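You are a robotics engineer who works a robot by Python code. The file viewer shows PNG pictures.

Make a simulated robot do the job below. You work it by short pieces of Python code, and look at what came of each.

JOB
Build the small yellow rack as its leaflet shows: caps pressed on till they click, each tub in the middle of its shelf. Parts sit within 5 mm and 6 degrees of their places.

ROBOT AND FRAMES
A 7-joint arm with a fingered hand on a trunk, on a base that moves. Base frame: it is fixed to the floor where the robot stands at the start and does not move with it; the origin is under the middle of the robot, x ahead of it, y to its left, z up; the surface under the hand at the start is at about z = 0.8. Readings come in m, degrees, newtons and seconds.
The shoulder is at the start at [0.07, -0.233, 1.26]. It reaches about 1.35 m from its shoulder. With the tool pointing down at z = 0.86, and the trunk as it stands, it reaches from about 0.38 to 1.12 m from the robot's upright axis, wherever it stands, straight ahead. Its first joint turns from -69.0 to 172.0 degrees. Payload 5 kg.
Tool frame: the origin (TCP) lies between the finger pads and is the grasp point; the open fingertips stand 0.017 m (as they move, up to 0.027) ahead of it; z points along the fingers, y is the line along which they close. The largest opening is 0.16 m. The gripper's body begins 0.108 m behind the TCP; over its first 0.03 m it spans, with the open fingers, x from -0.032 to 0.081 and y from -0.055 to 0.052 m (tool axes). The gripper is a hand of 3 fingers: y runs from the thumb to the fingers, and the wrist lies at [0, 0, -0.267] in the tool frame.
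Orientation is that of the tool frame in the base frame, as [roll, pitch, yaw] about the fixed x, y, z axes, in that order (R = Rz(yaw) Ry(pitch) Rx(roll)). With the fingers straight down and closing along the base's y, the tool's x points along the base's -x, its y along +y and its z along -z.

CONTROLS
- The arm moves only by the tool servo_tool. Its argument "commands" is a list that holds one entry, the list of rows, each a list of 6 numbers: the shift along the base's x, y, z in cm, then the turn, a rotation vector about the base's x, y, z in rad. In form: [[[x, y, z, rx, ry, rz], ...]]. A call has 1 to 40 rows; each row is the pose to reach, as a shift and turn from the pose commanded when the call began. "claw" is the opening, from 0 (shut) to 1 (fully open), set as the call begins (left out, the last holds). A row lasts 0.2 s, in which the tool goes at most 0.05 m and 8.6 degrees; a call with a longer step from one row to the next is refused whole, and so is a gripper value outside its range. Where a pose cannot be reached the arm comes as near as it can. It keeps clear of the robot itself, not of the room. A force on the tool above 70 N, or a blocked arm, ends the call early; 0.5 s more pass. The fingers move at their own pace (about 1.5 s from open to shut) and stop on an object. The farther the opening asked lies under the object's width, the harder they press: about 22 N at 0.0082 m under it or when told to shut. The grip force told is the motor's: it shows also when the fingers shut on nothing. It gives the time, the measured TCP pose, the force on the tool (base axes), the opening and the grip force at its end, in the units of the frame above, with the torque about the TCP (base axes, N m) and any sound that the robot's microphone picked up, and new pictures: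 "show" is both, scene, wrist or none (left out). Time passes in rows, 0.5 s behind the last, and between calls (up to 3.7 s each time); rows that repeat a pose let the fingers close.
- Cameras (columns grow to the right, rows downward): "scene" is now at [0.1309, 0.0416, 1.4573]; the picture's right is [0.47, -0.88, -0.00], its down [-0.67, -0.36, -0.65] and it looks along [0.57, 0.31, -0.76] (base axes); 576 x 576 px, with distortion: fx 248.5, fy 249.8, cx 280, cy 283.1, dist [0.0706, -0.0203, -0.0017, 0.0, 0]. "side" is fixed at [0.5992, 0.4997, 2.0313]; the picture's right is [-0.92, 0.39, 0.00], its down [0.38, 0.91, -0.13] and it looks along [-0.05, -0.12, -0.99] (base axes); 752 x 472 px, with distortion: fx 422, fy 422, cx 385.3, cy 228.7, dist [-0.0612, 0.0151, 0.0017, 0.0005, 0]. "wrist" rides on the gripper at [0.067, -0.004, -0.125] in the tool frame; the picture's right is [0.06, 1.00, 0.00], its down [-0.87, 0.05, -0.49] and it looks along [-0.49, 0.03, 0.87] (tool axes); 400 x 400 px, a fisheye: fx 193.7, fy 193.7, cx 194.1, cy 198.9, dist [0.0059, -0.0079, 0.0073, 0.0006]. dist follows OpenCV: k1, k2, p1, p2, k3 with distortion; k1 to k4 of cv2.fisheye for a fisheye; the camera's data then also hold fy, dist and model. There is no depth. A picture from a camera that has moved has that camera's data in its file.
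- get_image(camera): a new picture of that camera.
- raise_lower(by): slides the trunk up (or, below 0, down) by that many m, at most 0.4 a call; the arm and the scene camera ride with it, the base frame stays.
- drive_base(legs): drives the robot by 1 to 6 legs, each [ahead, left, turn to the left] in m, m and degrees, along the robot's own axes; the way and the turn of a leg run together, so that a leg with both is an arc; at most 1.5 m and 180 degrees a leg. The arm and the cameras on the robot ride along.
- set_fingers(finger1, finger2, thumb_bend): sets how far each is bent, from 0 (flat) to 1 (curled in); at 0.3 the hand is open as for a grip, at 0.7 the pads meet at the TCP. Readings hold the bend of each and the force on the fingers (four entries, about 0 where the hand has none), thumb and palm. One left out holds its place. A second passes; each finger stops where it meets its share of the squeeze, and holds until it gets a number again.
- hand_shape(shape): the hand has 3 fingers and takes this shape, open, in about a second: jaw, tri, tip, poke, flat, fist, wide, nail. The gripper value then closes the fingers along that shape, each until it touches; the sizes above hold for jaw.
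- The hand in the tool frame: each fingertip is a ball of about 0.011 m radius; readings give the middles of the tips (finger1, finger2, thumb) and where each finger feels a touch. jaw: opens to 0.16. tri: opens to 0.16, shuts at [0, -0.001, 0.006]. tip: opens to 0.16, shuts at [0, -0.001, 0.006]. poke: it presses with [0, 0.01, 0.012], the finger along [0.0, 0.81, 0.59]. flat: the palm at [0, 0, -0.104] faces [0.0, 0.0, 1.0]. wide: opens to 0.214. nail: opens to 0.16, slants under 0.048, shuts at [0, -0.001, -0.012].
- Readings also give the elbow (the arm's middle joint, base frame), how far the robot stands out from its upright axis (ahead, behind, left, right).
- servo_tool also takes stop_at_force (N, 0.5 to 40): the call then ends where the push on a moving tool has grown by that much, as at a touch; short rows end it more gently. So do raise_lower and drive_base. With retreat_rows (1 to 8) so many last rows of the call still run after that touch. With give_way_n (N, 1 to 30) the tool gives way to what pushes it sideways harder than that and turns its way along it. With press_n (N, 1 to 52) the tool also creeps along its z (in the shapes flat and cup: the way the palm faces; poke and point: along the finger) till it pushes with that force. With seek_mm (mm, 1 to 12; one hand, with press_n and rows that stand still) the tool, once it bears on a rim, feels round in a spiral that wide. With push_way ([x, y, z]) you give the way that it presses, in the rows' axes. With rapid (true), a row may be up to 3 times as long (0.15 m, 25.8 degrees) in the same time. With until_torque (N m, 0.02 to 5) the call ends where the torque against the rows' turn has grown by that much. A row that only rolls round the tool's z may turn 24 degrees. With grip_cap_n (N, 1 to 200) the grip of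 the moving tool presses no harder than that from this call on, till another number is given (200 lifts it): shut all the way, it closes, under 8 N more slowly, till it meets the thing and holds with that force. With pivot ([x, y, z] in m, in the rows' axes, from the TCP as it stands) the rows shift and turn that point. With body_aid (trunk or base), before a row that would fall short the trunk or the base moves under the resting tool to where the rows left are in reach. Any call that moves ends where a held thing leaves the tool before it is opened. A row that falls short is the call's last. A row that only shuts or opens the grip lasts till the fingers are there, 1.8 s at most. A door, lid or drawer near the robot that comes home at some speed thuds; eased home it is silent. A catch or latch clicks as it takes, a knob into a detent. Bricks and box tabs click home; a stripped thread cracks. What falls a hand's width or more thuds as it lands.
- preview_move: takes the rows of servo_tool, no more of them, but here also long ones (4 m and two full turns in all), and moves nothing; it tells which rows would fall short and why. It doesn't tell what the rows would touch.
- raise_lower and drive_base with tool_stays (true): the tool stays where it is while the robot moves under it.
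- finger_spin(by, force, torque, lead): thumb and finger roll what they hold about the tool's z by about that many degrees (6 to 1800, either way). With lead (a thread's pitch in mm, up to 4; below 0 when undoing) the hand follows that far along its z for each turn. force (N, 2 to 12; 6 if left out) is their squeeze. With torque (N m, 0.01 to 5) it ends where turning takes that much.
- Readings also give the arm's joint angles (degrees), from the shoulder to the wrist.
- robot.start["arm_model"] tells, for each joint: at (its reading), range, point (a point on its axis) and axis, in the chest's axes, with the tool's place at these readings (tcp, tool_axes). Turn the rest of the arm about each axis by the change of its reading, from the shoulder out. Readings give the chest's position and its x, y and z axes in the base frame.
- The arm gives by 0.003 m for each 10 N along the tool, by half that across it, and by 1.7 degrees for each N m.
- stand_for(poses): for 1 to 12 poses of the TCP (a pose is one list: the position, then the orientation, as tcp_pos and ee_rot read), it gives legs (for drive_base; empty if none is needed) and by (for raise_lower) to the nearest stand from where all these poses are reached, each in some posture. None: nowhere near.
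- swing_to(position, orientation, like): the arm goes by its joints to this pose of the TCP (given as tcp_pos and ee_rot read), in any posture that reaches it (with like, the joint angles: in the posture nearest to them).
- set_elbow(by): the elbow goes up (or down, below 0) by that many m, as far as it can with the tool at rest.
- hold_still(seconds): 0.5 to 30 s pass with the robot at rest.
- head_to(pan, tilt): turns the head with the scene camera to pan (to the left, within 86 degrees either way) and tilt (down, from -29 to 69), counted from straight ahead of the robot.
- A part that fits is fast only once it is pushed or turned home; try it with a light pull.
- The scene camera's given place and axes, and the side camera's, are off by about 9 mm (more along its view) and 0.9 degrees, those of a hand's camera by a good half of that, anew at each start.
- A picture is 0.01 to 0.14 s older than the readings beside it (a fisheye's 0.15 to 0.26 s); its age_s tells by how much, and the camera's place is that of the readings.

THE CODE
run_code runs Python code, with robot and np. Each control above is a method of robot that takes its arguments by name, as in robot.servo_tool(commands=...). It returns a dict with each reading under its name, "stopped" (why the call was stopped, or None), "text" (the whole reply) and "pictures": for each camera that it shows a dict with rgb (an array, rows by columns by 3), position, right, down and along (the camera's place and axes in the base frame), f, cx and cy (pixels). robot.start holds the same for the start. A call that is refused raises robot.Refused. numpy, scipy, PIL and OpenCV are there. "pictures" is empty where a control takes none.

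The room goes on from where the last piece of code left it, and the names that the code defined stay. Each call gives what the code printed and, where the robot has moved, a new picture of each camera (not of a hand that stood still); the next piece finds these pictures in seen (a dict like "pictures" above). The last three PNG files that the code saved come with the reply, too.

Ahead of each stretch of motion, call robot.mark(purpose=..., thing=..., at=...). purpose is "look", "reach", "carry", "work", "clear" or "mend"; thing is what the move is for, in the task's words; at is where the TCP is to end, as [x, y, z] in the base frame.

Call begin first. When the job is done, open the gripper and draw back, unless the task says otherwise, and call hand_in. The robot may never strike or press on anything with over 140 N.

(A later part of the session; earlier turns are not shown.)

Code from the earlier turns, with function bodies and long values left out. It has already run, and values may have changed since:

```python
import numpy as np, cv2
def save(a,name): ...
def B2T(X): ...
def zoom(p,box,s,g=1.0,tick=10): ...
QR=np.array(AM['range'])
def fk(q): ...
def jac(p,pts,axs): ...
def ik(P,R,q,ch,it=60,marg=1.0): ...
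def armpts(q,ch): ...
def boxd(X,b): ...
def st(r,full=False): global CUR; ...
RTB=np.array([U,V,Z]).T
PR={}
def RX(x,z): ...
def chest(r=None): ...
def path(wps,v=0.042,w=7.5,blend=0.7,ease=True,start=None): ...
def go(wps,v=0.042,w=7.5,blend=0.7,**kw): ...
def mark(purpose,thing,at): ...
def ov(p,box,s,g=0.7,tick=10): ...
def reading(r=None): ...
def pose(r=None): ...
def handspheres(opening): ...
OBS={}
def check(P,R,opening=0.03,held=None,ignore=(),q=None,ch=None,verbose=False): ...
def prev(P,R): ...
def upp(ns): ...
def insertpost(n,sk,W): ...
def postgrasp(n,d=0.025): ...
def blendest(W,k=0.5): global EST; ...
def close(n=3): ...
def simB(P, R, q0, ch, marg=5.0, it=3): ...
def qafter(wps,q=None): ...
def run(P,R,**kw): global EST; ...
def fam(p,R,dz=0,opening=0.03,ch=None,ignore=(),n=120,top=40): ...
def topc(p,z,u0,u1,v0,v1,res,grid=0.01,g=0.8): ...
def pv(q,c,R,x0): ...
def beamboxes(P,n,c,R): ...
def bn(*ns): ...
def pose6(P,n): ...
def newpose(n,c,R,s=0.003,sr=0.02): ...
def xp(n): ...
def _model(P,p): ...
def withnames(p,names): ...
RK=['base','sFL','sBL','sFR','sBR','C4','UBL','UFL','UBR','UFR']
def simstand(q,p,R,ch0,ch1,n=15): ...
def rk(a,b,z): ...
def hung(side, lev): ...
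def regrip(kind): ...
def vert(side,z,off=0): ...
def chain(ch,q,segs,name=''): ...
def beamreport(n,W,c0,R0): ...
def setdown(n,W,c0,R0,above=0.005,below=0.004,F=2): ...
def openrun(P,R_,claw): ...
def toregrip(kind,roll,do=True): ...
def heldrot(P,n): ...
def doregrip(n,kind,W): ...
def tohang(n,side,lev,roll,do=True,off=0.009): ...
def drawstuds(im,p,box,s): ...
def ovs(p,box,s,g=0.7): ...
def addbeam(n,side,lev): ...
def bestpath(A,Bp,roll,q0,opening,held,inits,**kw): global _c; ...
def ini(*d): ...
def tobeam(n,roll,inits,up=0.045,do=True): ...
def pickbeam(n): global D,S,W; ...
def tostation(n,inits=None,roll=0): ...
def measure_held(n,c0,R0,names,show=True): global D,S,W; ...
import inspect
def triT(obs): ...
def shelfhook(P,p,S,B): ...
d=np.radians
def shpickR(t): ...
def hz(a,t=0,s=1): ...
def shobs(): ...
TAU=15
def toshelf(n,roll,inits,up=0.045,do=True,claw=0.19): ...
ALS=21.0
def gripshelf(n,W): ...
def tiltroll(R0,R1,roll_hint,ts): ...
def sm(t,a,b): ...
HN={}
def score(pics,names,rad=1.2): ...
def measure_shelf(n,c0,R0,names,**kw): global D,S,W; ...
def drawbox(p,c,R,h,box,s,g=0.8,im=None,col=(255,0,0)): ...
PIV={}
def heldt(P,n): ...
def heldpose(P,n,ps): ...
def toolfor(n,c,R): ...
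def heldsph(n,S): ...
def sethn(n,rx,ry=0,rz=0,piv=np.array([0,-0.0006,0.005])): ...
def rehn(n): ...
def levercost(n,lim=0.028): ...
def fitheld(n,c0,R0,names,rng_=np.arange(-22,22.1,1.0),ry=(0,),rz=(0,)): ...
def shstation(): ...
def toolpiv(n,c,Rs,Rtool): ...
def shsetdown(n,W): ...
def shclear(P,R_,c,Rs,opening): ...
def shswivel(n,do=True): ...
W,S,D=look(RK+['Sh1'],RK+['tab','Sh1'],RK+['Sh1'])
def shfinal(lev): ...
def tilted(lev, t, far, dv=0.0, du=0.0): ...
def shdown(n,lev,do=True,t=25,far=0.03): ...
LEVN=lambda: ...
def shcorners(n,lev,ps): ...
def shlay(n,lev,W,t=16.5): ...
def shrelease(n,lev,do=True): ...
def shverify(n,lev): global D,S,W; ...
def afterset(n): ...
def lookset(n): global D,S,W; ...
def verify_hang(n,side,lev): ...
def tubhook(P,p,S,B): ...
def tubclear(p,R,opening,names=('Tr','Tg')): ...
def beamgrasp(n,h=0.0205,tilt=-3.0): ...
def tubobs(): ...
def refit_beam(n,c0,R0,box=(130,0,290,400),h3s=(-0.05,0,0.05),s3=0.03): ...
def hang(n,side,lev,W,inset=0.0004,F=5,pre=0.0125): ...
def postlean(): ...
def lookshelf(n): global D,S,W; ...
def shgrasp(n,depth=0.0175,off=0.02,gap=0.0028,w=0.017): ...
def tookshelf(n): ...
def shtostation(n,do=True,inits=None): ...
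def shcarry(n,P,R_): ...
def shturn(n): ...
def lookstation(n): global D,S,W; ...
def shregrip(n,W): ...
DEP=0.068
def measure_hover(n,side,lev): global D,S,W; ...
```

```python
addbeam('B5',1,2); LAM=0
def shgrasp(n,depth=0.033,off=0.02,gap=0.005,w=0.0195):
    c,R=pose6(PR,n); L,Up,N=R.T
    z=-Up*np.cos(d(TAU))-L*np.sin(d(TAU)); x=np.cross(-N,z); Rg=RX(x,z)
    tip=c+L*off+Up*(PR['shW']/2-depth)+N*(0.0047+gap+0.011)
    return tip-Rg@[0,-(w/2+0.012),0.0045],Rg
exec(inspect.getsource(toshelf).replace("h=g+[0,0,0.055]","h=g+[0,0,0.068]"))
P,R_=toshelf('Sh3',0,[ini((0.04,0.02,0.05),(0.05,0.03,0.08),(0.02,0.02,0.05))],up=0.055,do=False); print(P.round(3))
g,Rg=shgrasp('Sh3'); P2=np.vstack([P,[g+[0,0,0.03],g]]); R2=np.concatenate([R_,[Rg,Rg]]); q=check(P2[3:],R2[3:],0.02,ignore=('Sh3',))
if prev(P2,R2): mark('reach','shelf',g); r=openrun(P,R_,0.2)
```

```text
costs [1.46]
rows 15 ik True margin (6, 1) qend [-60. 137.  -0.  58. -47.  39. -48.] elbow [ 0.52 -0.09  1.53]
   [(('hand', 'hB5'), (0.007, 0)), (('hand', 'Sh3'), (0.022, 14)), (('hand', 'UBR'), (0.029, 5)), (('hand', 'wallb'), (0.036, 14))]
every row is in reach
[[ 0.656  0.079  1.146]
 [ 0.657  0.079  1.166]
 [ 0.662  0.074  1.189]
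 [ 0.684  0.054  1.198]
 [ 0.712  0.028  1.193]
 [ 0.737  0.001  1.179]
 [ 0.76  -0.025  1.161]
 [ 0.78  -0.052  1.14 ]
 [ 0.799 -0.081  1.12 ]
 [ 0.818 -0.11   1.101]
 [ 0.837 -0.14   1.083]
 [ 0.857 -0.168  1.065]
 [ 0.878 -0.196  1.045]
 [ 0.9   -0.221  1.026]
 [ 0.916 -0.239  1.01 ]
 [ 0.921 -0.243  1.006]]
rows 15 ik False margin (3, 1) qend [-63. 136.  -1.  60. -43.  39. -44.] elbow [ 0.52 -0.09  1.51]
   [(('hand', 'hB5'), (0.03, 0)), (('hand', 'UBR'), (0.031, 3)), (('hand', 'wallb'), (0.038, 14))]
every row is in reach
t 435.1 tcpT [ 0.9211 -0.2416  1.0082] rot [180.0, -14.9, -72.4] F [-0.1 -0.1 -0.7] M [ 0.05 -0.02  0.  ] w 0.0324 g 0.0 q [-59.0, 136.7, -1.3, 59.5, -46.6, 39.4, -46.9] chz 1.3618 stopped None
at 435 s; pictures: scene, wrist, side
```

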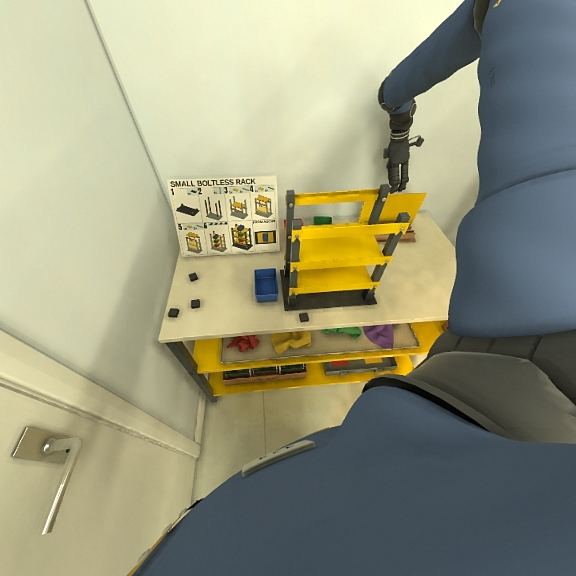

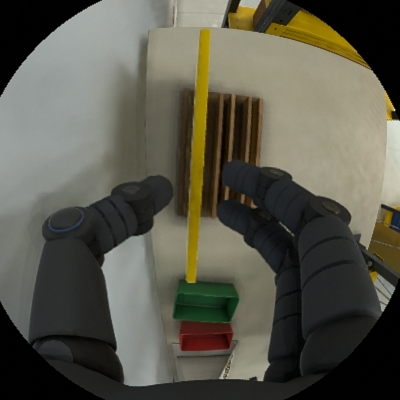

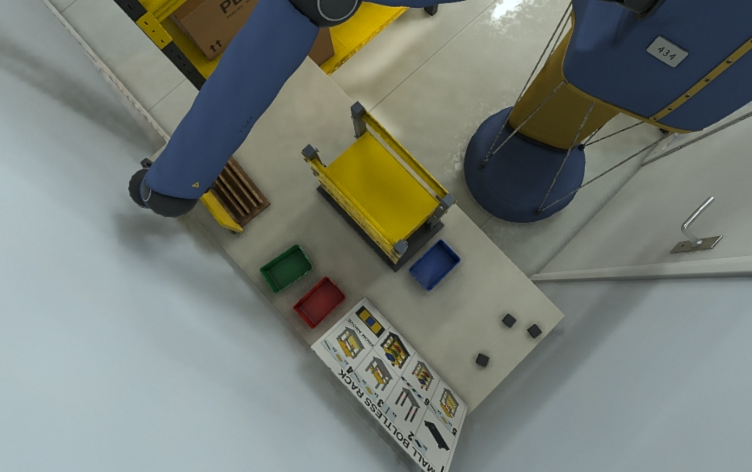

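```python
import inspect
lookshelf('Sh3')
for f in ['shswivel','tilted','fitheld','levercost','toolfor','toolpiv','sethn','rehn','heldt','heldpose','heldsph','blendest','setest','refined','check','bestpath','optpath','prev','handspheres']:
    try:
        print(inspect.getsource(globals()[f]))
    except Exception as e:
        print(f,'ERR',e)
print(TAU,ALS,DEP,PIV,LAM)
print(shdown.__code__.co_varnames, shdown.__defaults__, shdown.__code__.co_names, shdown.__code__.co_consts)
```

```text
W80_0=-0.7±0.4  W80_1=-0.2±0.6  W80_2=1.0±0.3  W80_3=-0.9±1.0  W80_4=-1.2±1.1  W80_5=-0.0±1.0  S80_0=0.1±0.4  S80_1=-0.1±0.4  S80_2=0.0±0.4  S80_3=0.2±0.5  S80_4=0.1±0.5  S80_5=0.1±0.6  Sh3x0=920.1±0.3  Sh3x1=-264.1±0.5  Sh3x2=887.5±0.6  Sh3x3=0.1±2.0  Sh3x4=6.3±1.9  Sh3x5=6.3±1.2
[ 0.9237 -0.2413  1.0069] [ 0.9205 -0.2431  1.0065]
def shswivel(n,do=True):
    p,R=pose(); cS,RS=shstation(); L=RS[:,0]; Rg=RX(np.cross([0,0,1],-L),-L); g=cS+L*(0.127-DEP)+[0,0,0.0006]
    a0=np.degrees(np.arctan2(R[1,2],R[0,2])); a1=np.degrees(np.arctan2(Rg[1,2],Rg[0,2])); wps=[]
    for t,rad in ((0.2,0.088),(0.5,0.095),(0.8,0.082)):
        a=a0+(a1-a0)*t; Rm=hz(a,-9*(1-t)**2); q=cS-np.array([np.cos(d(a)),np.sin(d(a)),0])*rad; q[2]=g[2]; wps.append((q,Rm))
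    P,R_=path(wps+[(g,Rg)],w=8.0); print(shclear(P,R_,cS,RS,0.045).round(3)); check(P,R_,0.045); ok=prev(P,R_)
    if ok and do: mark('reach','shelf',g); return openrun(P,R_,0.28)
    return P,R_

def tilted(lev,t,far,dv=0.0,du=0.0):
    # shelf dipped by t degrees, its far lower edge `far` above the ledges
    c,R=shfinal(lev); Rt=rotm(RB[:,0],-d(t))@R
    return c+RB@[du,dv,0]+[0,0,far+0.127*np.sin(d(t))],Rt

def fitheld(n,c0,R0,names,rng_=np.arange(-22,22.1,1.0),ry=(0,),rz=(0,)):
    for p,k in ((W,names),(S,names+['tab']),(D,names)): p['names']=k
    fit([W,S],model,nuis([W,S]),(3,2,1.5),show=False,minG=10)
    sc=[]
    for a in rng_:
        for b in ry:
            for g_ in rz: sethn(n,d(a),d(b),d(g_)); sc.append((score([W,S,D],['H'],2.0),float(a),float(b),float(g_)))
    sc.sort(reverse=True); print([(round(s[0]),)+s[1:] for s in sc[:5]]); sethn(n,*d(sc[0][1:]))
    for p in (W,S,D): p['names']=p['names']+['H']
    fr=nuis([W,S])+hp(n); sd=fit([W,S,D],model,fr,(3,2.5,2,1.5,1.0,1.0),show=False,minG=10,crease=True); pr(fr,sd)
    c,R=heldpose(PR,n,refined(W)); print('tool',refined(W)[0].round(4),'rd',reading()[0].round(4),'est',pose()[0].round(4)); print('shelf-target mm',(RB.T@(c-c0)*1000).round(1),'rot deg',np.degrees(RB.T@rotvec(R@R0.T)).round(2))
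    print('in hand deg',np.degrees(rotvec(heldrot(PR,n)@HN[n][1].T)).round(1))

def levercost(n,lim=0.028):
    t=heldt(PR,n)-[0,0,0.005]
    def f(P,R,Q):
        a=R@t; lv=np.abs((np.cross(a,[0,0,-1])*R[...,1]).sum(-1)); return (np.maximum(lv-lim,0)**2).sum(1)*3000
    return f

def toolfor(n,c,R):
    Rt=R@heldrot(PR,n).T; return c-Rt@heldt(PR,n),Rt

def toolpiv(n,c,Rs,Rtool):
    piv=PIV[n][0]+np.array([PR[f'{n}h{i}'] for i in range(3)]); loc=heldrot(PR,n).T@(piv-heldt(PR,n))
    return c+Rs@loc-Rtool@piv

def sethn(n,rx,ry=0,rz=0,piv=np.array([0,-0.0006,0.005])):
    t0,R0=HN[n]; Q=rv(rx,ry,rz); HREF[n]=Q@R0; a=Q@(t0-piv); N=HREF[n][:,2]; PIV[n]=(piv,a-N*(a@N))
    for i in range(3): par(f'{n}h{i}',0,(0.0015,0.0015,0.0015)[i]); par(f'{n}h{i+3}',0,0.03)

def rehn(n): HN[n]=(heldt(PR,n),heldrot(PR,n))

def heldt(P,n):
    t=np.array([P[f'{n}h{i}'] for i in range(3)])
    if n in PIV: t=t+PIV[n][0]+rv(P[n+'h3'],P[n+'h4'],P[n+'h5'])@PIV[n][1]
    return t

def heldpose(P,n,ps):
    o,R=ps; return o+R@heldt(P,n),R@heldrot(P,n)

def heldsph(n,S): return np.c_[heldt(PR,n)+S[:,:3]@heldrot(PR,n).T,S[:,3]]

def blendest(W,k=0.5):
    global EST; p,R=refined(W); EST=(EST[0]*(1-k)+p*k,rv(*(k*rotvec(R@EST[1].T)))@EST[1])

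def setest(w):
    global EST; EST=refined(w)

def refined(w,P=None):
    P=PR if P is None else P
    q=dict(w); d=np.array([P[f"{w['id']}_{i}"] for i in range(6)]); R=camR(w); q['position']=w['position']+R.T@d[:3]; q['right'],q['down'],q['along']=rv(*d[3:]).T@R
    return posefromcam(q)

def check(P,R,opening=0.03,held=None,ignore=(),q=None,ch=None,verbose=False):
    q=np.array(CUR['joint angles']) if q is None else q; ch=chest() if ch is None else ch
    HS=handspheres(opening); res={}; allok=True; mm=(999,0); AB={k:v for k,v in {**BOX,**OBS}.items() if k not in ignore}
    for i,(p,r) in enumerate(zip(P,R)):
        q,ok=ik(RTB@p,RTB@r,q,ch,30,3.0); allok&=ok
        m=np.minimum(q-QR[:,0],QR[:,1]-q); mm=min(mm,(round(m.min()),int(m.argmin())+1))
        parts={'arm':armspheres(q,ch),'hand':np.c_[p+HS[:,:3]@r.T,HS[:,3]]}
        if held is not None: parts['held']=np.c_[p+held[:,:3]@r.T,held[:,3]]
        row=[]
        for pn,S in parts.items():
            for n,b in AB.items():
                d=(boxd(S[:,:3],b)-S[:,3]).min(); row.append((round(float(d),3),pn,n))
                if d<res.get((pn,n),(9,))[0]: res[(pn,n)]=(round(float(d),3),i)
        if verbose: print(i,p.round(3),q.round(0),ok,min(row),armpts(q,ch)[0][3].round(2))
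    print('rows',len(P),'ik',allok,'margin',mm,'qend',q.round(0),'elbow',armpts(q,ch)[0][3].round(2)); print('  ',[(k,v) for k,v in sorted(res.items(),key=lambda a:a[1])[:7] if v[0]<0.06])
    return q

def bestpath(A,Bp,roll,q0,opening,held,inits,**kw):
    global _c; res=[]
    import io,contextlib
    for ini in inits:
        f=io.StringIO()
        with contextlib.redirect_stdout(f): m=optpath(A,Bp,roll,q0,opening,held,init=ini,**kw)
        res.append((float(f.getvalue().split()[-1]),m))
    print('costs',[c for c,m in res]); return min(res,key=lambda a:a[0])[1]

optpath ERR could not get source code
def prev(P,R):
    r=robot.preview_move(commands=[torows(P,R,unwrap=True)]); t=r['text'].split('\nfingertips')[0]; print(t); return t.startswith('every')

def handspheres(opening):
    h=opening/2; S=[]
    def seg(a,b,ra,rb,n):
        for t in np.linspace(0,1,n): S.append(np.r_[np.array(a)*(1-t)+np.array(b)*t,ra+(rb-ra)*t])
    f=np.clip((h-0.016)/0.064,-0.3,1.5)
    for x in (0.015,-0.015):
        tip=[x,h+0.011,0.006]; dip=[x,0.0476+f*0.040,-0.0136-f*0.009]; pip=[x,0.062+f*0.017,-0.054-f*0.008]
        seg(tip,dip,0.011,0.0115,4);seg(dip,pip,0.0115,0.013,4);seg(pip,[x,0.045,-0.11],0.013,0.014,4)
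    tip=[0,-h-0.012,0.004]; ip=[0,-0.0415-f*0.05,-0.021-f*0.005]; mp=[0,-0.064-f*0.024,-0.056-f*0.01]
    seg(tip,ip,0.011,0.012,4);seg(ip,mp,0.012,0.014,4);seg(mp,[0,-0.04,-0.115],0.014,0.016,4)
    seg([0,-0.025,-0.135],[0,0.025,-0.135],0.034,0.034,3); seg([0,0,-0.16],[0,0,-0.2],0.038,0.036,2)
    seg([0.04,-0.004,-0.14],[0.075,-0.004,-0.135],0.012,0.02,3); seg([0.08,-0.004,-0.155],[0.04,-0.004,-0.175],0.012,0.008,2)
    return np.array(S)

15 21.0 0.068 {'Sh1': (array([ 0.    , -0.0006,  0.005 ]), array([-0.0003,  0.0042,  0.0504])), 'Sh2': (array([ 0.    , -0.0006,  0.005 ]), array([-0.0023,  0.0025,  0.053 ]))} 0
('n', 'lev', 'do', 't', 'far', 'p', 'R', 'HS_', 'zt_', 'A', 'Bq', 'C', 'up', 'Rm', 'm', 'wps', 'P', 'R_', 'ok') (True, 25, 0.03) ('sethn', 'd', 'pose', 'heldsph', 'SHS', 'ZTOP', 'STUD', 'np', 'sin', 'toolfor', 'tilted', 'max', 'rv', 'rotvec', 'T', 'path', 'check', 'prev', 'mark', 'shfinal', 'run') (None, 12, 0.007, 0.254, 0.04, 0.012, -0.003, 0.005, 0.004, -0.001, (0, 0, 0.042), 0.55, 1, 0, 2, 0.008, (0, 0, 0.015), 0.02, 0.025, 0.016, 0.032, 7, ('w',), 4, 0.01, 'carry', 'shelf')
at 435 s; pictures: a.png
```

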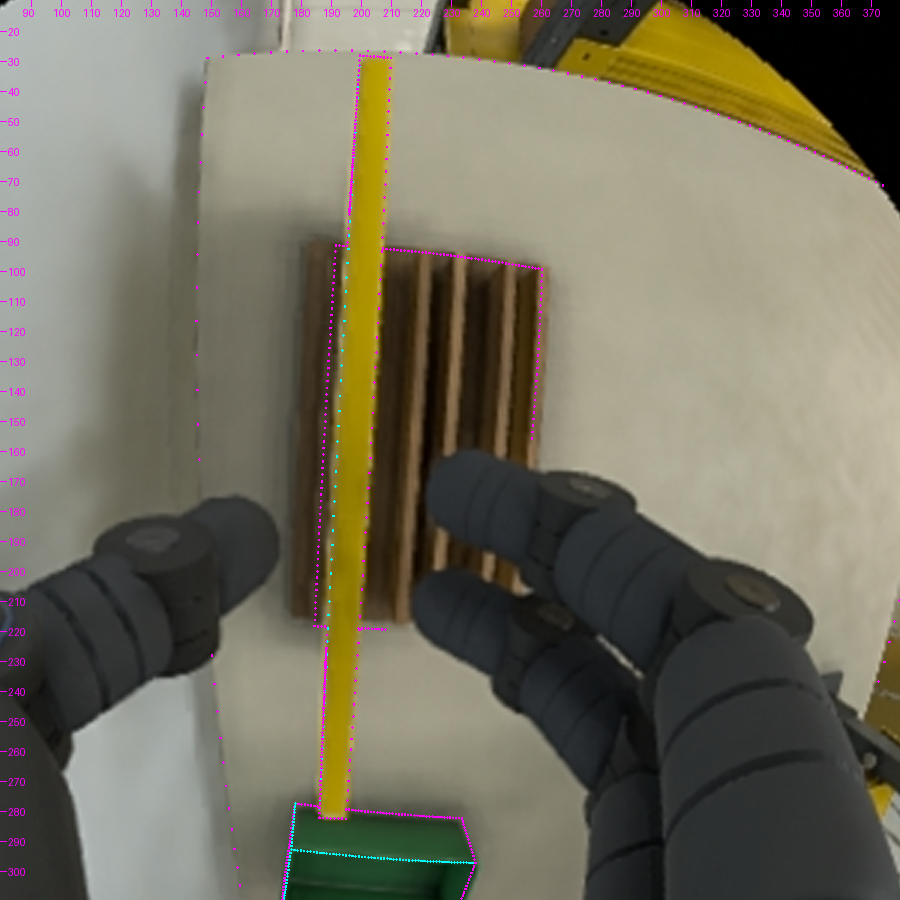

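```python
p,R=pose(); g,Rg=shgrasp('Sh3'); c,Rs=pose6(PR,'Sh3'); print(p,g,c); print(R.round(3)); print(Rg.round(3)); print(Rs.round(3))
P,R_=path([(g+[0,0,0.048],Rg,0.012),(g+[0,0,0.03],Rg,0.009),(g,Rg,0.006)]); 
print(shclear(P,R_,c,Rs,0.0195).round(4)); check(P,R_,0.0195); prev(P,R_)
print(CUR['fingertips'],CUR['opening'] if 'opening' in CUR else list(CUR.keys()))
```

```text
[ 0.9205 -0.2431  1.0065] [ 0.9204 -0.2429  0.9385] [ 0.9201 -0.2641  0.8875]
[[-0.051 -0.999 -0.016]
 [-0.965  0.053 -0.258]
 [ 0.259  0.002 -0.966]]
[[-0.047 -0.999 -0.019]
 [-0.965  0.051 -0.258]
 [ 0.259  0.006 -0.966]]
[[ 0.051  0.006  0.999]
 [ 0.999 -0.    -0.051]
 [-0.     1.    -0.006]]
[0.0211 0.0144 0.0082 0.0056 0.005  0.0051 0.0051 0.0051 0.0052 0.0052 0.0052]
rows 11 ik False margin (3, 1) qend [-63. 137.  -2.  60. -42.  39. -43.] elbow [ 0.52 -0.09  1.51]
   [(('hand', 'Sh3'), (-0.002, 3)), (('hand', 'wallb'), (0.038, 10))]
every row is in reach
[[0.015, 0.0263, 0.006], [-0.0145, 0.0273, 0.0059], [0.0002, -0.0274, 0.0049]] ['stopped', 'text', 'time_s', 'tcp_pos', 'ee_rot', 'wrist_force', 'torque', 'width', 'grip_force', 'shape', 'bend', 'finger forces', 'fingertips', 'joint angles', 'elbow', "joints allow a turn about the tool's z of", 'trunk travel left (down, up)', 'robot x, y, heading', 'stands out', 'chest position', 'chest axes', 'head pan, tilt', 'pictures']
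at 435 s; pictures: scene, wrist, side
```

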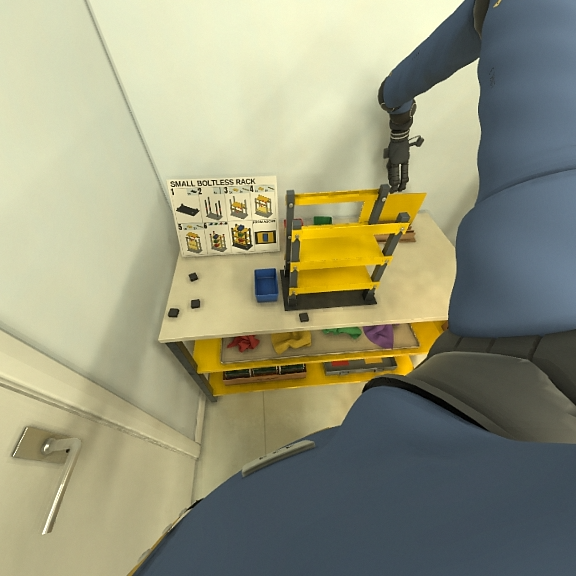

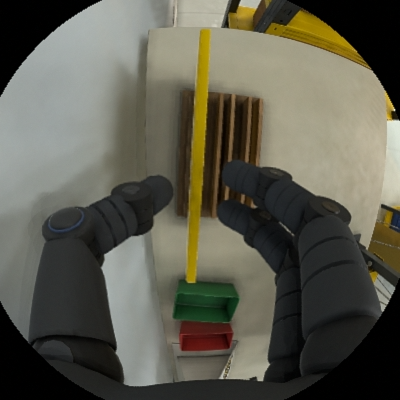

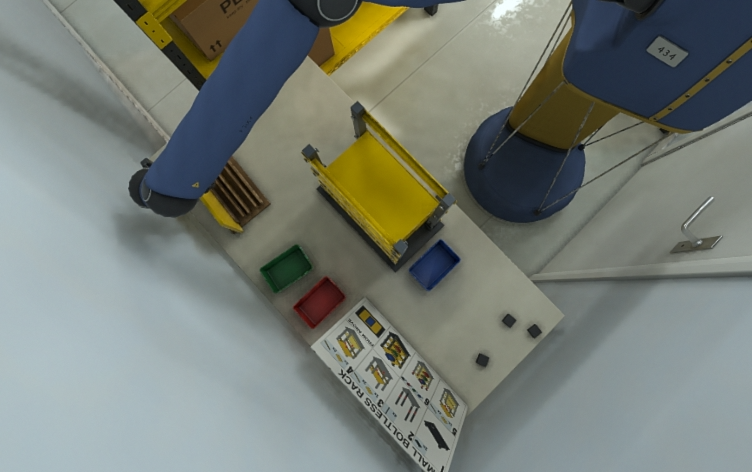

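```python
blendest(W,0.9); g,Rg=shgrasp('Sh3'); mark('reach','shelf',g)
r=go([(g+[0,0,0.02],Rg,0.016),(g,Rg,0.009)]); print(r.get('touch'),r['wrist_force'])
if np.linalg.norm(reading()[0]-g)<0.007:
    r=close(1); print(r['fingertips'],r['wrist_force'])
```

```text
t 437.0 tcpT [ 0.9166 -0.2435  0.9386] rot [179.8, -15.3, -71.8] F [-0.5  0.6 -0.1] M [ 0.01  0.01 -0.02] w 0.0324 g 0.1 q [-64.6, 135.8, 1.0, 59.2, -43.1, 36.3, -44.3] chz 1.3617 stopped None
   reading-est [-0.0039 -0.0006  0.0001] 0.42
None [-0.7, 0.4, -0.1]
t 439.5 tcpT [ 0.918  -0.2427  0.9381] rot [179.7, -15.2, -71.8] F [-0.6  0.9  0.7] M [0.01 0.02 0.01] w 0.0058 g 22.4 q [-64.7, 135.8, 1.0, 59.0, -43.1, 36.6, -44.4] chz 1.3617 stopped None
   mean force [-0.06, 0.05, 0.27]
  touch [[0.0153, 0.004, 0.007], [-0.0155, 0.0036, 0.0062], [0.0001, -0.0059, 0.0046]] [9.4, 9.5, 0.0, 0.0, 18.8, 0.0]
[[0.0152, 0.0121, 0.006], [-0.0154, 0.0113, 0.006], [0.0002, -0.0147, 0.0029]] [-0.9, 0.6, 0.7]
at 440 s; pictures: scene, wrist, side
```

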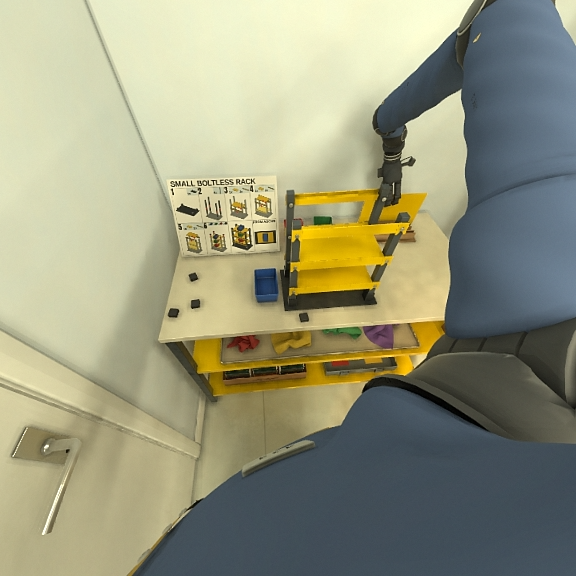

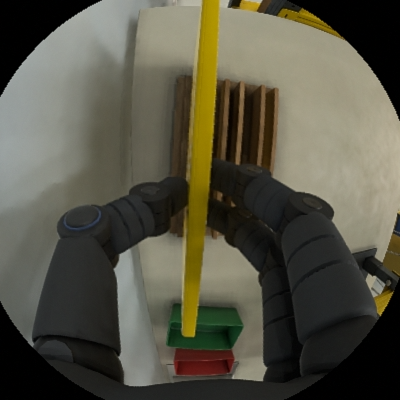

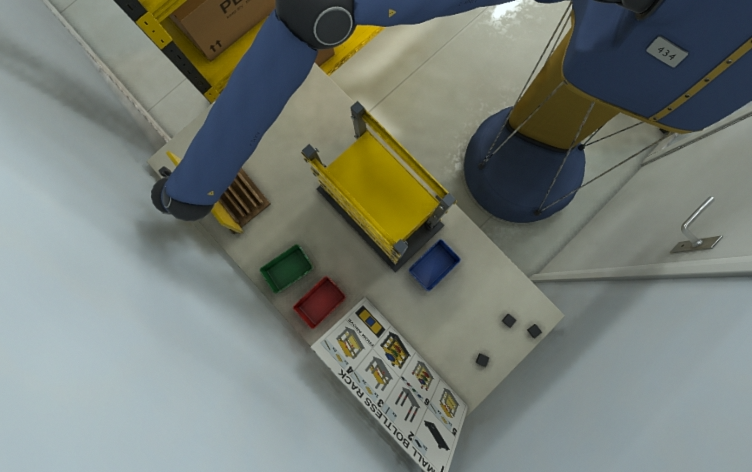

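```python
tookshelf('Sh3')
src=inspect.getsource(shtostation).replace('d(14)','d(10)')
exec(src)
P,R_=shtostation('Sh3',do=False); print(P.round(3)[::2])
```

```text
costs [2.56, 2.55]
rows 26 ik True margin (8, 1) qend [  96.  135. -118.  133.   16.   16.   72.] elbow [-0.14 -0.44  1.3 ]
   [(('hand', 'UFR'), (0.02, 25)), (('held', 'UBR'), (0.022, 25)), (('held', 'stand'), (0.023, 0)), (('hand', 'hB4'), (0.027, 25)), (('held', 'UFR'), (0.032, 25)), (('held', 'hB5'), (0.039, 25)), (('held', 'hB4'), (0.048, 25))]
every row is in reach
lever y [-0.021 -0.021 -0.013  0.004  0.019  0.029  0.031  0.026  0.014  0.004 -0.001]
[[ 0.92  -0.243  0.94 ]
 [ 0.92  -0.243  0.952]
 [ 0.92  -0.243  0.981]
 [ 0.898 -0.24   1.022]
 [ 0.869 -0.235  1.065]
 [ 0.841 -0.23   1.105]
 [ 0.817 -0.225  1.141]
 [ 0.799 -0.222  1.175]
 [ 0.788 -0.219  1.206]
 [ 0.781 -0.217  1.235]
 [ 0.771 -0.212  1.26 ]
 [ 0.748 -0.2    1.275]
 [ 0.697 -0.174  1.27 ]
 [ 0.633 -0.142  1.248]
 [ 0.572 -0.112  1.22 ]
 [ 0.543 -0.098  1.206]]
at 440 s; pictures: scene, wrist, side
```

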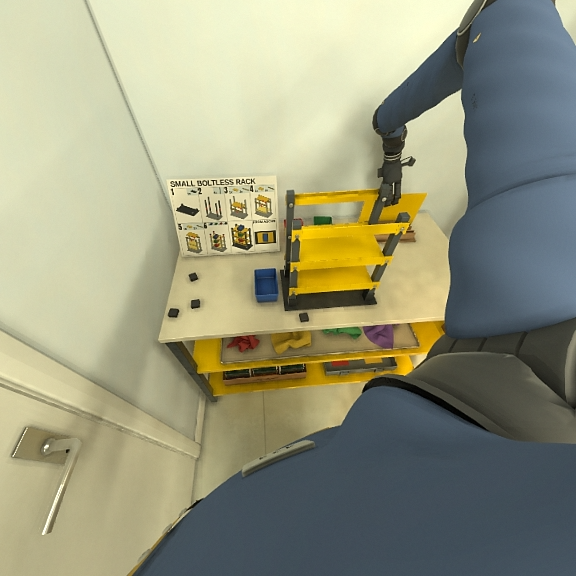

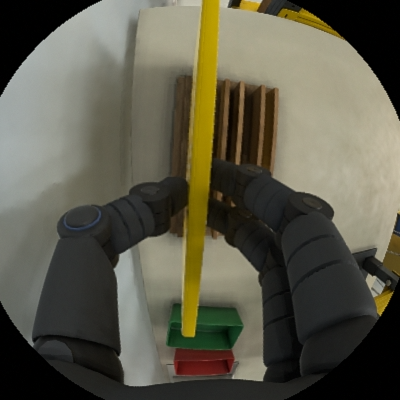

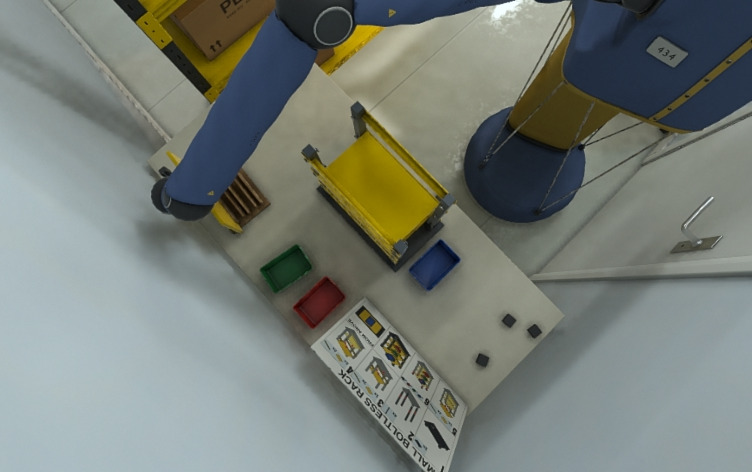

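```python
cS,RS=shstation(); Rt=R_[-1]; t=toolpiv('Sh3',cS,RS,Rt); print(cS,t,Rt.round(3))
HS=handspheres(0.006); X=t+HS[:,:3]@Rt.T
for n in ['UFR','UBR','hB4','hB5']:
    dd=boxd(X,OBS[n])-HS[:,3]; k=dd.argmin(); print(n,dd.min().round(4),k,X[k].round(4),HS[k].round(4),OBS[n])
print(shswivel.__doc__, HN['Sh1'],HN['Sh3'])
```

```text
[ 0.5832 -0.0596  1.172 ] [ 0.5431 -0.0976  1.1721] [[-0.587 -0.06   0.807]
 [ 0.809 -0.071  0.583]
 [ 0.023  0.996  0.09 ]]
UFR 0.0117 0 [ 0.5383 -0.083   1.187 ] [0.015 0.014 0.006 0.011] ((np.float64(0.49430997193922677), np.float64(0.5323099719392268)), (np.float64(-0.07214565675460526), np.float64(-0.050145656754605264)), (0.808, 1.168))
UBR 0.0778 12 [ 0.5559 -0.1073  1.1863] [-0.015  0.014  0.006  0.011] ((np.float64(0.6349043687780564), np.float64(0.6729043687780565)), (np.float64(-0.07089043664414778), np.float64(-0.048890436644147786)), (0.808, 1.168))
hB4 0.0235 26 [ 0.535  -0.1028  1.1453] [ 0.     -0.0259 -0.012   0.0117] ((np.float64(0.49539399166107334), np.float64(0.5133939916610734)), (np.float64(-0.07505447717211111), np.float64(0.2349455228278889)), (np.float64(1.1155000000000002), np.float64(1.1515000000000002)))
hB5 0.0944 24 [ 0.5473 -0.0942  1.1576] [ 0.    -0.015  0.004  0.011] ((np.float64(0.65038680503473), np.float64(0.66838680503473)), (np.float64(-0.07349133888355791), np.float64(0.2365086611164421)), (np.float64(1.1155000000000002), np.float64(1.1515000000000002)))
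None (array([-0.0003,  0.    ,  0.0556]), array([[-0.001 ,  0.9996,  0.0284],
       [-0.0224,  0.0284, -0.9993],
       [-0.9997, -0.0016,  0.0224]])) (array([ 0.0072, -0.0006,  0.0547]), array([[-0.9659,  0.2588,  0.    ],
       [-0.    , -0.    , -1.    ],
       [-0.2588, -0.9659,  0.    ]]))
at 440 s; pictures: none, as the robot has not moved
```

```python
r=shcarry('Sh3',P,R_)
```

```text
t 441.4 tcpT [ 0.9184 -0.242   0.9865] rot [179.7, -15.2, -71.8] F [-0.4 -0.8 -2.3] M [ 0.06  0.03 -0.01] w 0.0058 g 21.8 q [-60.3, 136.7, -1.4, 60.2, -45.0, 38.3, -45.9] chz 1.3617 stopped None
[9.2, 9.8, 0.1, 0.1, 18.9, 0.0] [[0.0145, 0.0039, 0.0059], [-0.0153, 0.0024, 0.0059], [0.0003, -0.0062, 0.0046]]
every row is in reach
t 448.7 tcpT [ 0.5391 -0.097   1.2064] rot [85.1, -1.1, 146.9] F [ 0.2  0.  -2.4] M [-0.13  0.14  0.  ] w 0.0064 g 21.9 q [-22.6, 22.5, 74.5, 131.7, -59.4, 12.4, 62.5] chz 1.3608 stopped None
   reading-est [-0.0042  0.0006  0.0002] 0.37
[9.7, 11.2, 0.1, 0.0, 23.2, 0.0] [[0.0152, 0.004, 0.0054], [-0.0153, 0.0042, 0.0053], [-0.0002, -0.0056, 0.0064]]
at 449 s; pictures: scene, wrist, side
```

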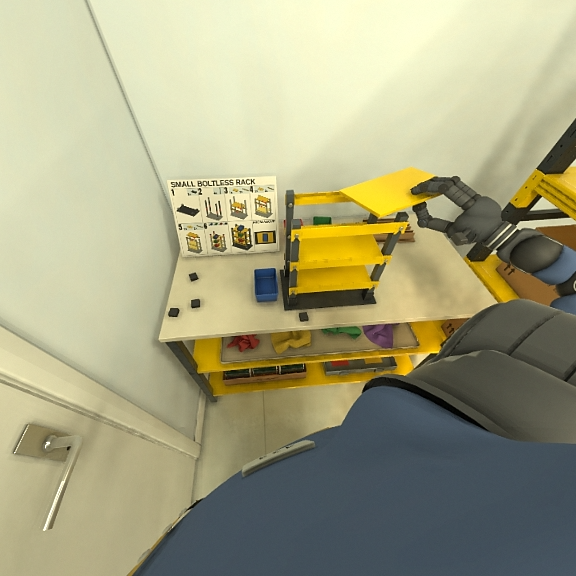

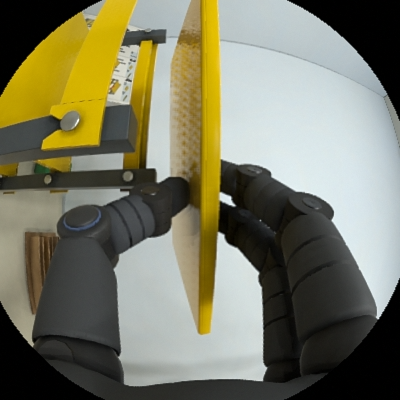

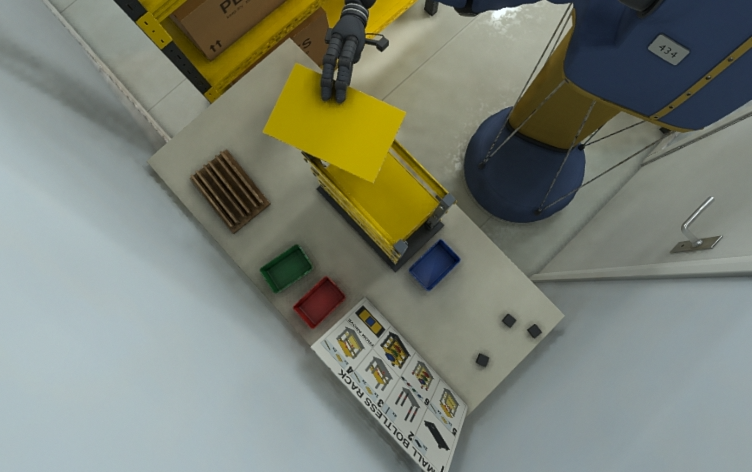

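```python
measure_shelf('Sh3',*shstation(),RK,rng_=np.arange(3,15,1.0),rz=(-1.5,0,1.5),ry=(0,2)); save(ov(W,(0,0,300,370),2.5,0.9),'a.png'); print(CUR['elbow'],B2T(np.array(CUR['elbow'])))
```

```text
[(201, 12.0, 2.0, 0.0), (189, 13.0, 0.0, 0.0), (182, 12.0, 0.0, 0.0), (174, 14.0, 0.0, 0.0), (161, 13.0, 2.0, 0.0)]
W81_0=0.3±0.2  W81_1=0.2±0.2  W81_2=0.3±0.3  W81_3=-1.1±0.8  W81_4=-0.9±1.2  W81_5=1.9±0.9  S81_0=0.0±0.4  S81_1=-0.0±0.4  S81_2=-0.1±0.3  S81_3=0.4±0.5  S81_4=0.3±0.5  S81_5=-0.5±0.6  Sh3h0=2.3±0.3  Sh3h1=0.5±0.1  Sh3h2=1.0±0.3  Sh3h3=6.8±1.2  Sh3h4=-26.0±2.0  Sh3h5=-3.5±0.8
tool [ 0.5401 -0.0966  1.205 ] rd [ 0.5391 -0.097   1.2064] est [ 0.5433 -0.0976  1.2062]
shelf-target mm [-4.3  3.6 27.1] rot deg [-3.51  6.74  0.67]
in hand deg [12.4  0.5 -0. ]
[0.0176, -0.2001, 0.8918] [-0.0546 -0.1933  0.8918]
at 449 s; pictures: a.png
```

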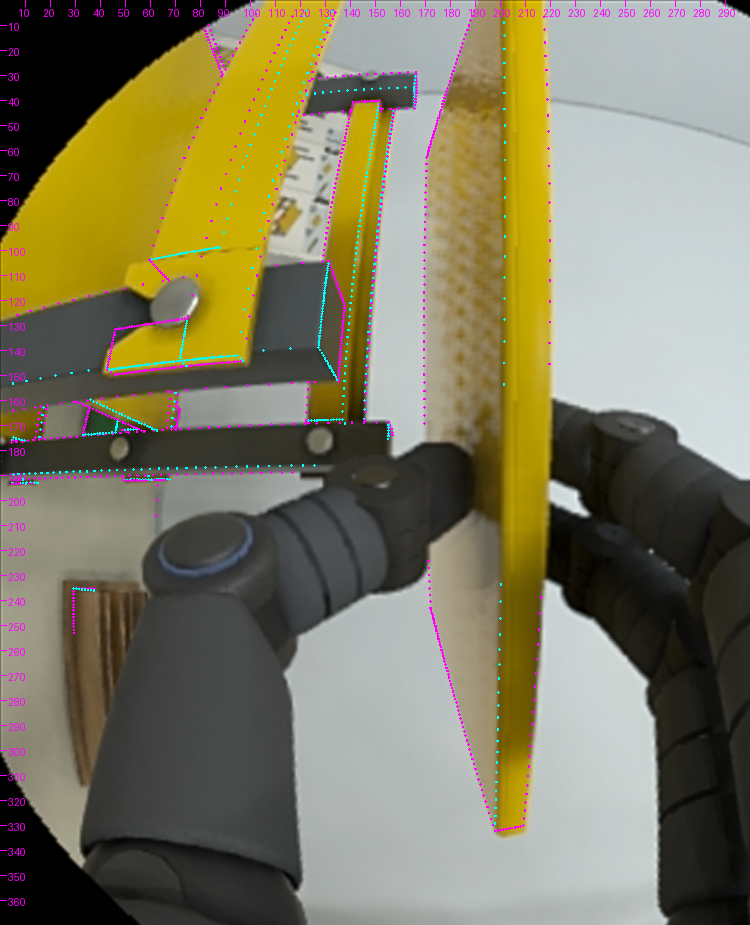

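```python
r=shsetdown('Sh3',W)
```

```text
[ 0.5404 -0.0967  1.2052] [ 0.5437 -0.1     1.1716]
t 450.2 tcpT [ 0.545  -0.1018  1.1785] rot [84.9, -1.0, 147.0] F [ 0.7 -0.4 -1.6] M [-0.03 -0.01  0.03] w 0.0061 g 22.1 q [-22.8, 20.8, 72.9, 129.7, -59.0, 13.3, 58.5] chz 1.3609 stopped None
t 451.6 tcpT [ 0.5431 -0.1001  1.1733] rot [84.9, -1.1, 147.1] F [ 0.1 -0.3 -0.5] M [-0.02  0.02  0.01] w 0.0061 g 22.4 q [-22.9, 20.4, 72.7, 129.5, -59.0, 13.5, 57.9] chz 1.3608 stopped stopped in row 5: the force on the tool changed by as much as was asked; the commanded pose now lies on the row's line, as far along as the tool got
rest [-0.7 -0.1  1.7] [[0.015, 0.003, 0.006], [-0.0144, 0.0031, 0.0046], [0.0007, -0.0071, 0.0054]]
at 452 s; pictures: scene, wrist, side
```

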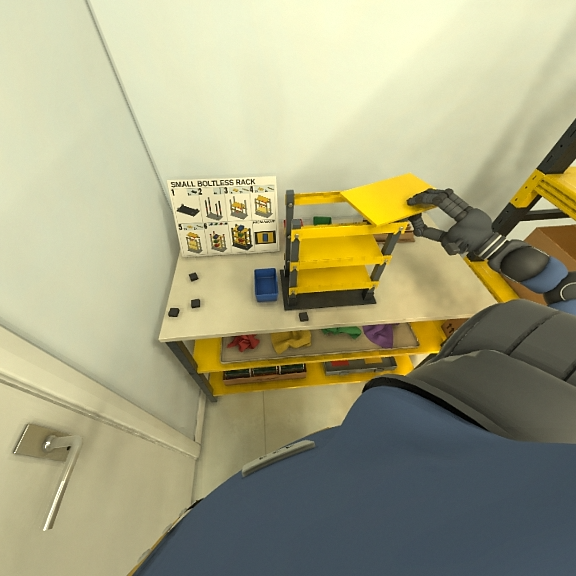

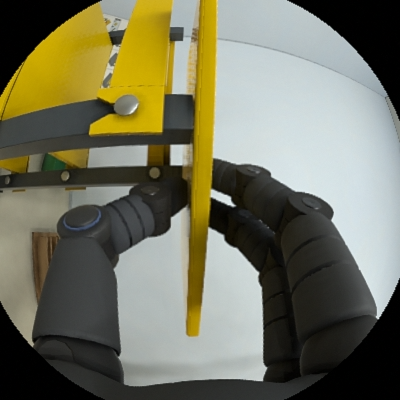

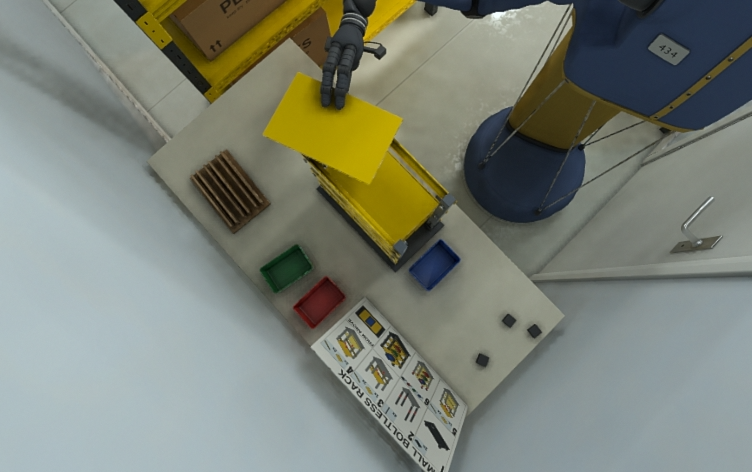

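```python
n='Sh3'; rehn(n); measure_shelf(n,*shstation(),RK+LEVN(),rng_=np.arange(-11,-3,1.0),rz=(-1.5,0,1.5)); save(ov(W,(0,0,300,370),2.5,0.9),'a.png')
P,R_=shswivel(n,False); print(P.round(3)); q=check(P,R_,0.045,verbose=True)
```

```text
[(213, -8.0, 0.0, 0.0), (192, -9.0, 0.0, 0.0), (159, -10.0, 0.0, 0.0), (148, -7.0, 0.0, 1.5), (147, -8.0, 0.0, 1.5)]
W82_0=-2.0±0.1  W82_1=-0.3±0.1  W82_2=0.4±0.2  W82_3=1.2±0.7  W82_4=-0.1±0.7  W82_5=2.5±0.6  S82_0=0.2±0.4  S82_1=0.4±0.4  S82_2=0.6±0.3  S82_3=0.3±0.5  S82_4=-0.1±0.5  S82_5=0.3±0.6  Sh3h0=-0.2±0.3  Sh3h1=-0.1±0.1  Sh3h2=-1.7±0.2  Sh3h3=-4.3±1.5  Sh3h4=-12.6±2.4  Sh3h5=1.2±0.9
tool [ 0.5444 -0.0998  1.1709] rd [ 0.5431 -0.1001  1.1733] est [ 0.5431 -0.1001  1.1733]
shelf-target mm [-0.6 -1.  -0.4] rot deg [ 1.58 -0.08 -0.06]
in hand deg [-8.2 -0.7  0. ]
[0.017 0.018 0.018 0.018 0.018 0.018 0.018 0.018 0.018 0.018 0.018 0.018]
rows 12 ik True margin (3, 1) qend [-51.  81.  32.  82.  38. 101. 108.] elbow [ 0.21 -0.42  1.29]
   [(('hand', 'UFR'), (0.019, 0)), (('hand', 'hB4'), (0.027, 0)), (('hand', 'UBR'), (0.04, 11)), (('hand', 'hB5'), (0.049, 11))]
would fall short: row 10, 11, 12 (row 10: joint 1, 5 at its end (1 is at the shoulder); short by 0.012 m and 7.0 degrees; another posture of the arm reaches the last pose; with body_aid the robot looks for a place from which the rows are in reach)
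[[ 0.542 -0.103  1.173]
 [ 0.536 -0.113  1.173]
 [ 0.532 -0.126  1.173]
 [ 0.537 -0.135  1.173]
 [ 0.547 -0.143  1.173]
 [ 0.557 -0.148  1.173]
 [ 0.568 -0.147  1.173]
 [ 0.58  -0.144  1.173]
 [ 0.591 -0.138  1.173]
 [ 0.598 -0.127  1.173]
 [ 0.603 -0.117  1.173]
 [ 0.604 -0.115  1.173]]
0 [ 0.542 -0.103  1.173] [-23.  21.  72. 129. -60.  15.  58.] True (0.019, 'hand', 'UFR') [-0.06 -0.19  0.88]
1 [ 0.536 -0.113  1.173] [-24.  24.  73. 125. -62.  22.  56.] True (0.026, 'hand', 'UFR') [-0.06 -0.22  0.9 ]
2 [ 0.532 -0.126  1.173] [-26.  28.  73. 119. -65.  31.  53.] True (0.037, 'hand', 'UFR') [-0.05 -0.25  0.92]
3 [ 0.537 -0.135  1.173] [-28.  34.  71. 113. -68.  38.  50.] True (0.047, 'hand', 'UFR') [-0.02 -0.29  0.96]
4 [ 0.547 -0.143  1.173] [-29.  40.  69. 107. -72.  45.  45.] True (0.056, 'hand', 'UFR') [ 0.01 -0.33  1.  ]
5 [ 0.557 -0.148  1.173] [-31.  47.  65. 100. -75.  52.  38.] True (0.064, 'hand', 'UFR') [ 0.04 -0.37  1.05]
6 [ 0.568 -0.147  1.173] [-34.  55.  61.  94. -79.  60.  30.] True (0.068, 'hand', 'UFR') [ 0.08 -0.4   1.1 ]
7 [ 0.58  -0.144  1.173] [-40.  65.  55.  87. -81.  70.  19.] True (0.072, 'hand', 'UFR') [ 0.12 -0.42  1.18]
8 [ 0.591 -0.138  1.173] [-60.  78.  57.  82. -81.  85.   5.] True (0.066, 'hand', 'UBR') [ 0.19 -0.43  1.3 ]
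9 [ 0.598 -0.127  1.173] [-63.  79.  41.  83.  51.  96. 118.] True (0.053, 'hand', 'UBR') [ 0.19 -0.43  1.29]
10 [ 0.603 -0.117  1.173] [-53.  80.  34.  82.  40. 100. 111.] True (0.043, 'hand', 'UBR') [ 0.21 -0.42  1.29]
11 [ 0.604 -0.115  1.173] [-51.  81.  32.  82.  38. 101. 108.] True (0.04, 'hand', 'UBR') [ 0.21 -0.42  1.29]
rows 12 ik True margin (3, 1) qend [-51.  81.  32.  82.  38. 101. 108.] elbow [ 0.21 -0.42  1.29]
   [(('hand', 'UFR'), (0.019, 0)), (('hand', 'hB4'), (0.027, 0)), (('hand', 'UBR'), (0.04, 11)), (('hand', 'hB5'), (0.049, 11))]
at 452 s; pictures: scene, wrist, side, a.png
```

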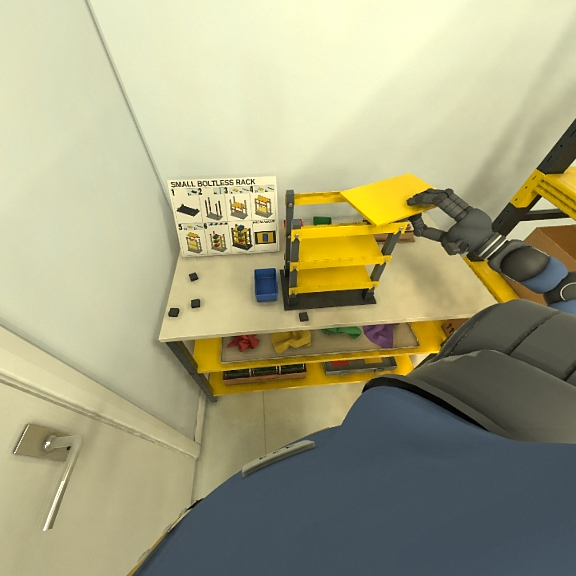

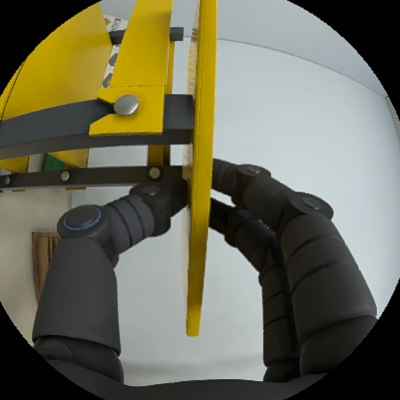

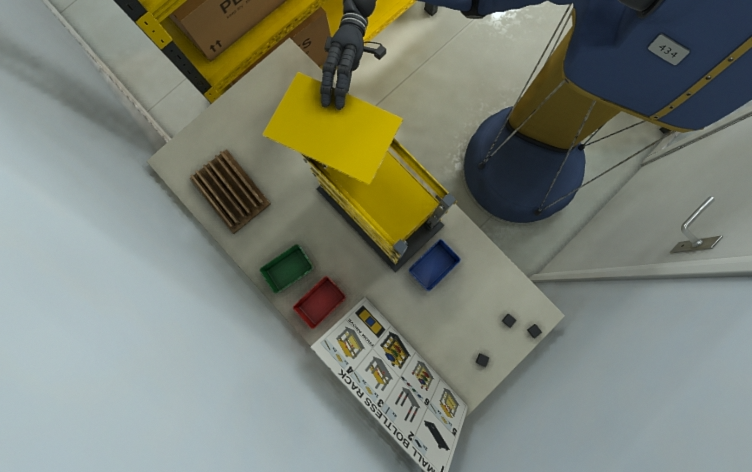

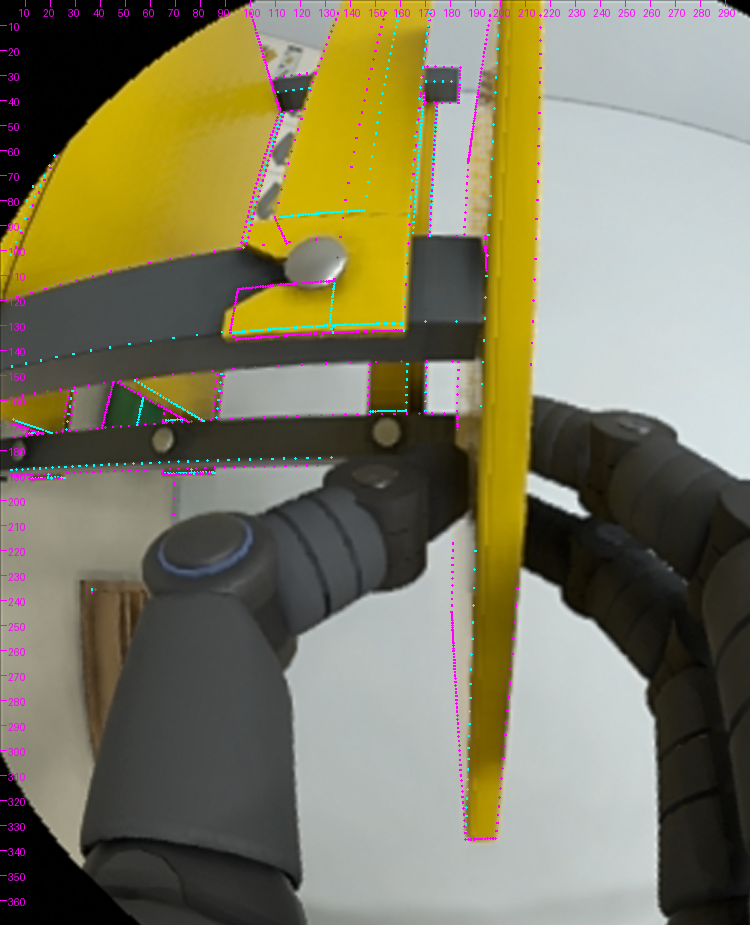

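```python
def selfm(q,p,R,ch,sgn,step=3.0,n=200,marg=2.0):
    out=[q.copy()]; prevn=None
    for k in range(n):
        pp,Rq,pts,axs=fk(q); J=jac(pp,pts,axs); nv=np.linalg.svd(J)[2][-1]
        if prevn is None:
            e0=armpts(q,ch)[0][3][2]; e1=armpts(q+nv*0.5,ch)[0][3][2]; nv=nv*np.sign(e1-e0)*sgn
        elif nv@prevn<0: nv=-nv
        prevn=nv; q2=q+nv*step
        if ((q2<QR[:,0]+marg)|(q2>QR[:,1]-marg)).any(): break
        q,ok=ik(RTB@p,RTB@R,q2,ch,30,1.0)
        if not ok: break
        out.append(q.copy())
    return np.array(out)
p,R=reading(); q0=np.array(CUR['joint angles']); ch=chest()
P,R_=shswivel.__wrapped__(n,False) if hasattr(shswivel,'__wrapped__') else (P,R_)
for sg in (1,-1):
    Qs=selfm(q0,p,R,ch,sg); print('dir',sg,len(Qs))
    for q in Qs[::5]:
        Q,E,PT=simB(P[None],R_[None],q,ch,marg=3,it=6); m=np.minimum(Q[0]-QR[:,0],QR[:,1]-Q[0])
        print(q.round(0),armpts(q,ch)[0][3].round(2),'->',Q[0,-1].round(0),'err %.3f'%E.max(),'m',m.min().round(0),m.min(0).argmin()+1)
```

```text
dir 1 25
[-23.  20.  73. 130. -59.  14.  58.] [-0.06 -0.18  0.88] -> [-59.  81.  40.  83.  32. 101. 102.] err 0.117 m 3.0 1
[-31.  23.  68. 130. -48.  15.  59.] [-0.11 -0.23  0.92] -> [-61.  82.  41.  83.  31. 101. 101.] err 0.074 m 3.0 1
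[-40.  26.  65. 130. -37.  16.  61.] [-0.14 -0.28  0.97] -> [-61.  82.  41.  83.  31. 101. 101.] err 0.073 m 3.0 1
[-48.  30.  62. 130. -25.  17.  63.] [-0.17 -0.32  1.03] -> [-60.  81.  40.  83.  32. 101. 101.] err 0.104 m 3.0 1
[-57.  34.  60. 130. -14.  17.  65.] [-0.18 -0.36  1.1 ] -> [-61.  82.  41.  83.  31. 101. 101.] err 0.074 m 3.0 1
dir -1 11
[-23.  20.  73. 130. -59.  14.  58.] [-0.06 -0.18  0.88] -> [-59.  81.  40.  83.  32. 101. 102.] err 0.117 m 3.0 1
[-14.  18.  76. 129. -70.  11.  56.] [-0.01 -0.14  0.85] -> [-59.  81.  40.  83.  32. 101. 102.] err 0.117 m 3.0 1
[ -5.  17.  81. 128. -81.   9.  56.] [ 0.05 -0.09  0.83] -> [-59.  81.  39.  83.  32. 101. 102.] err 0.116 m 3.0 5
at 452 s; pictures: none, as the robot has not moved
```

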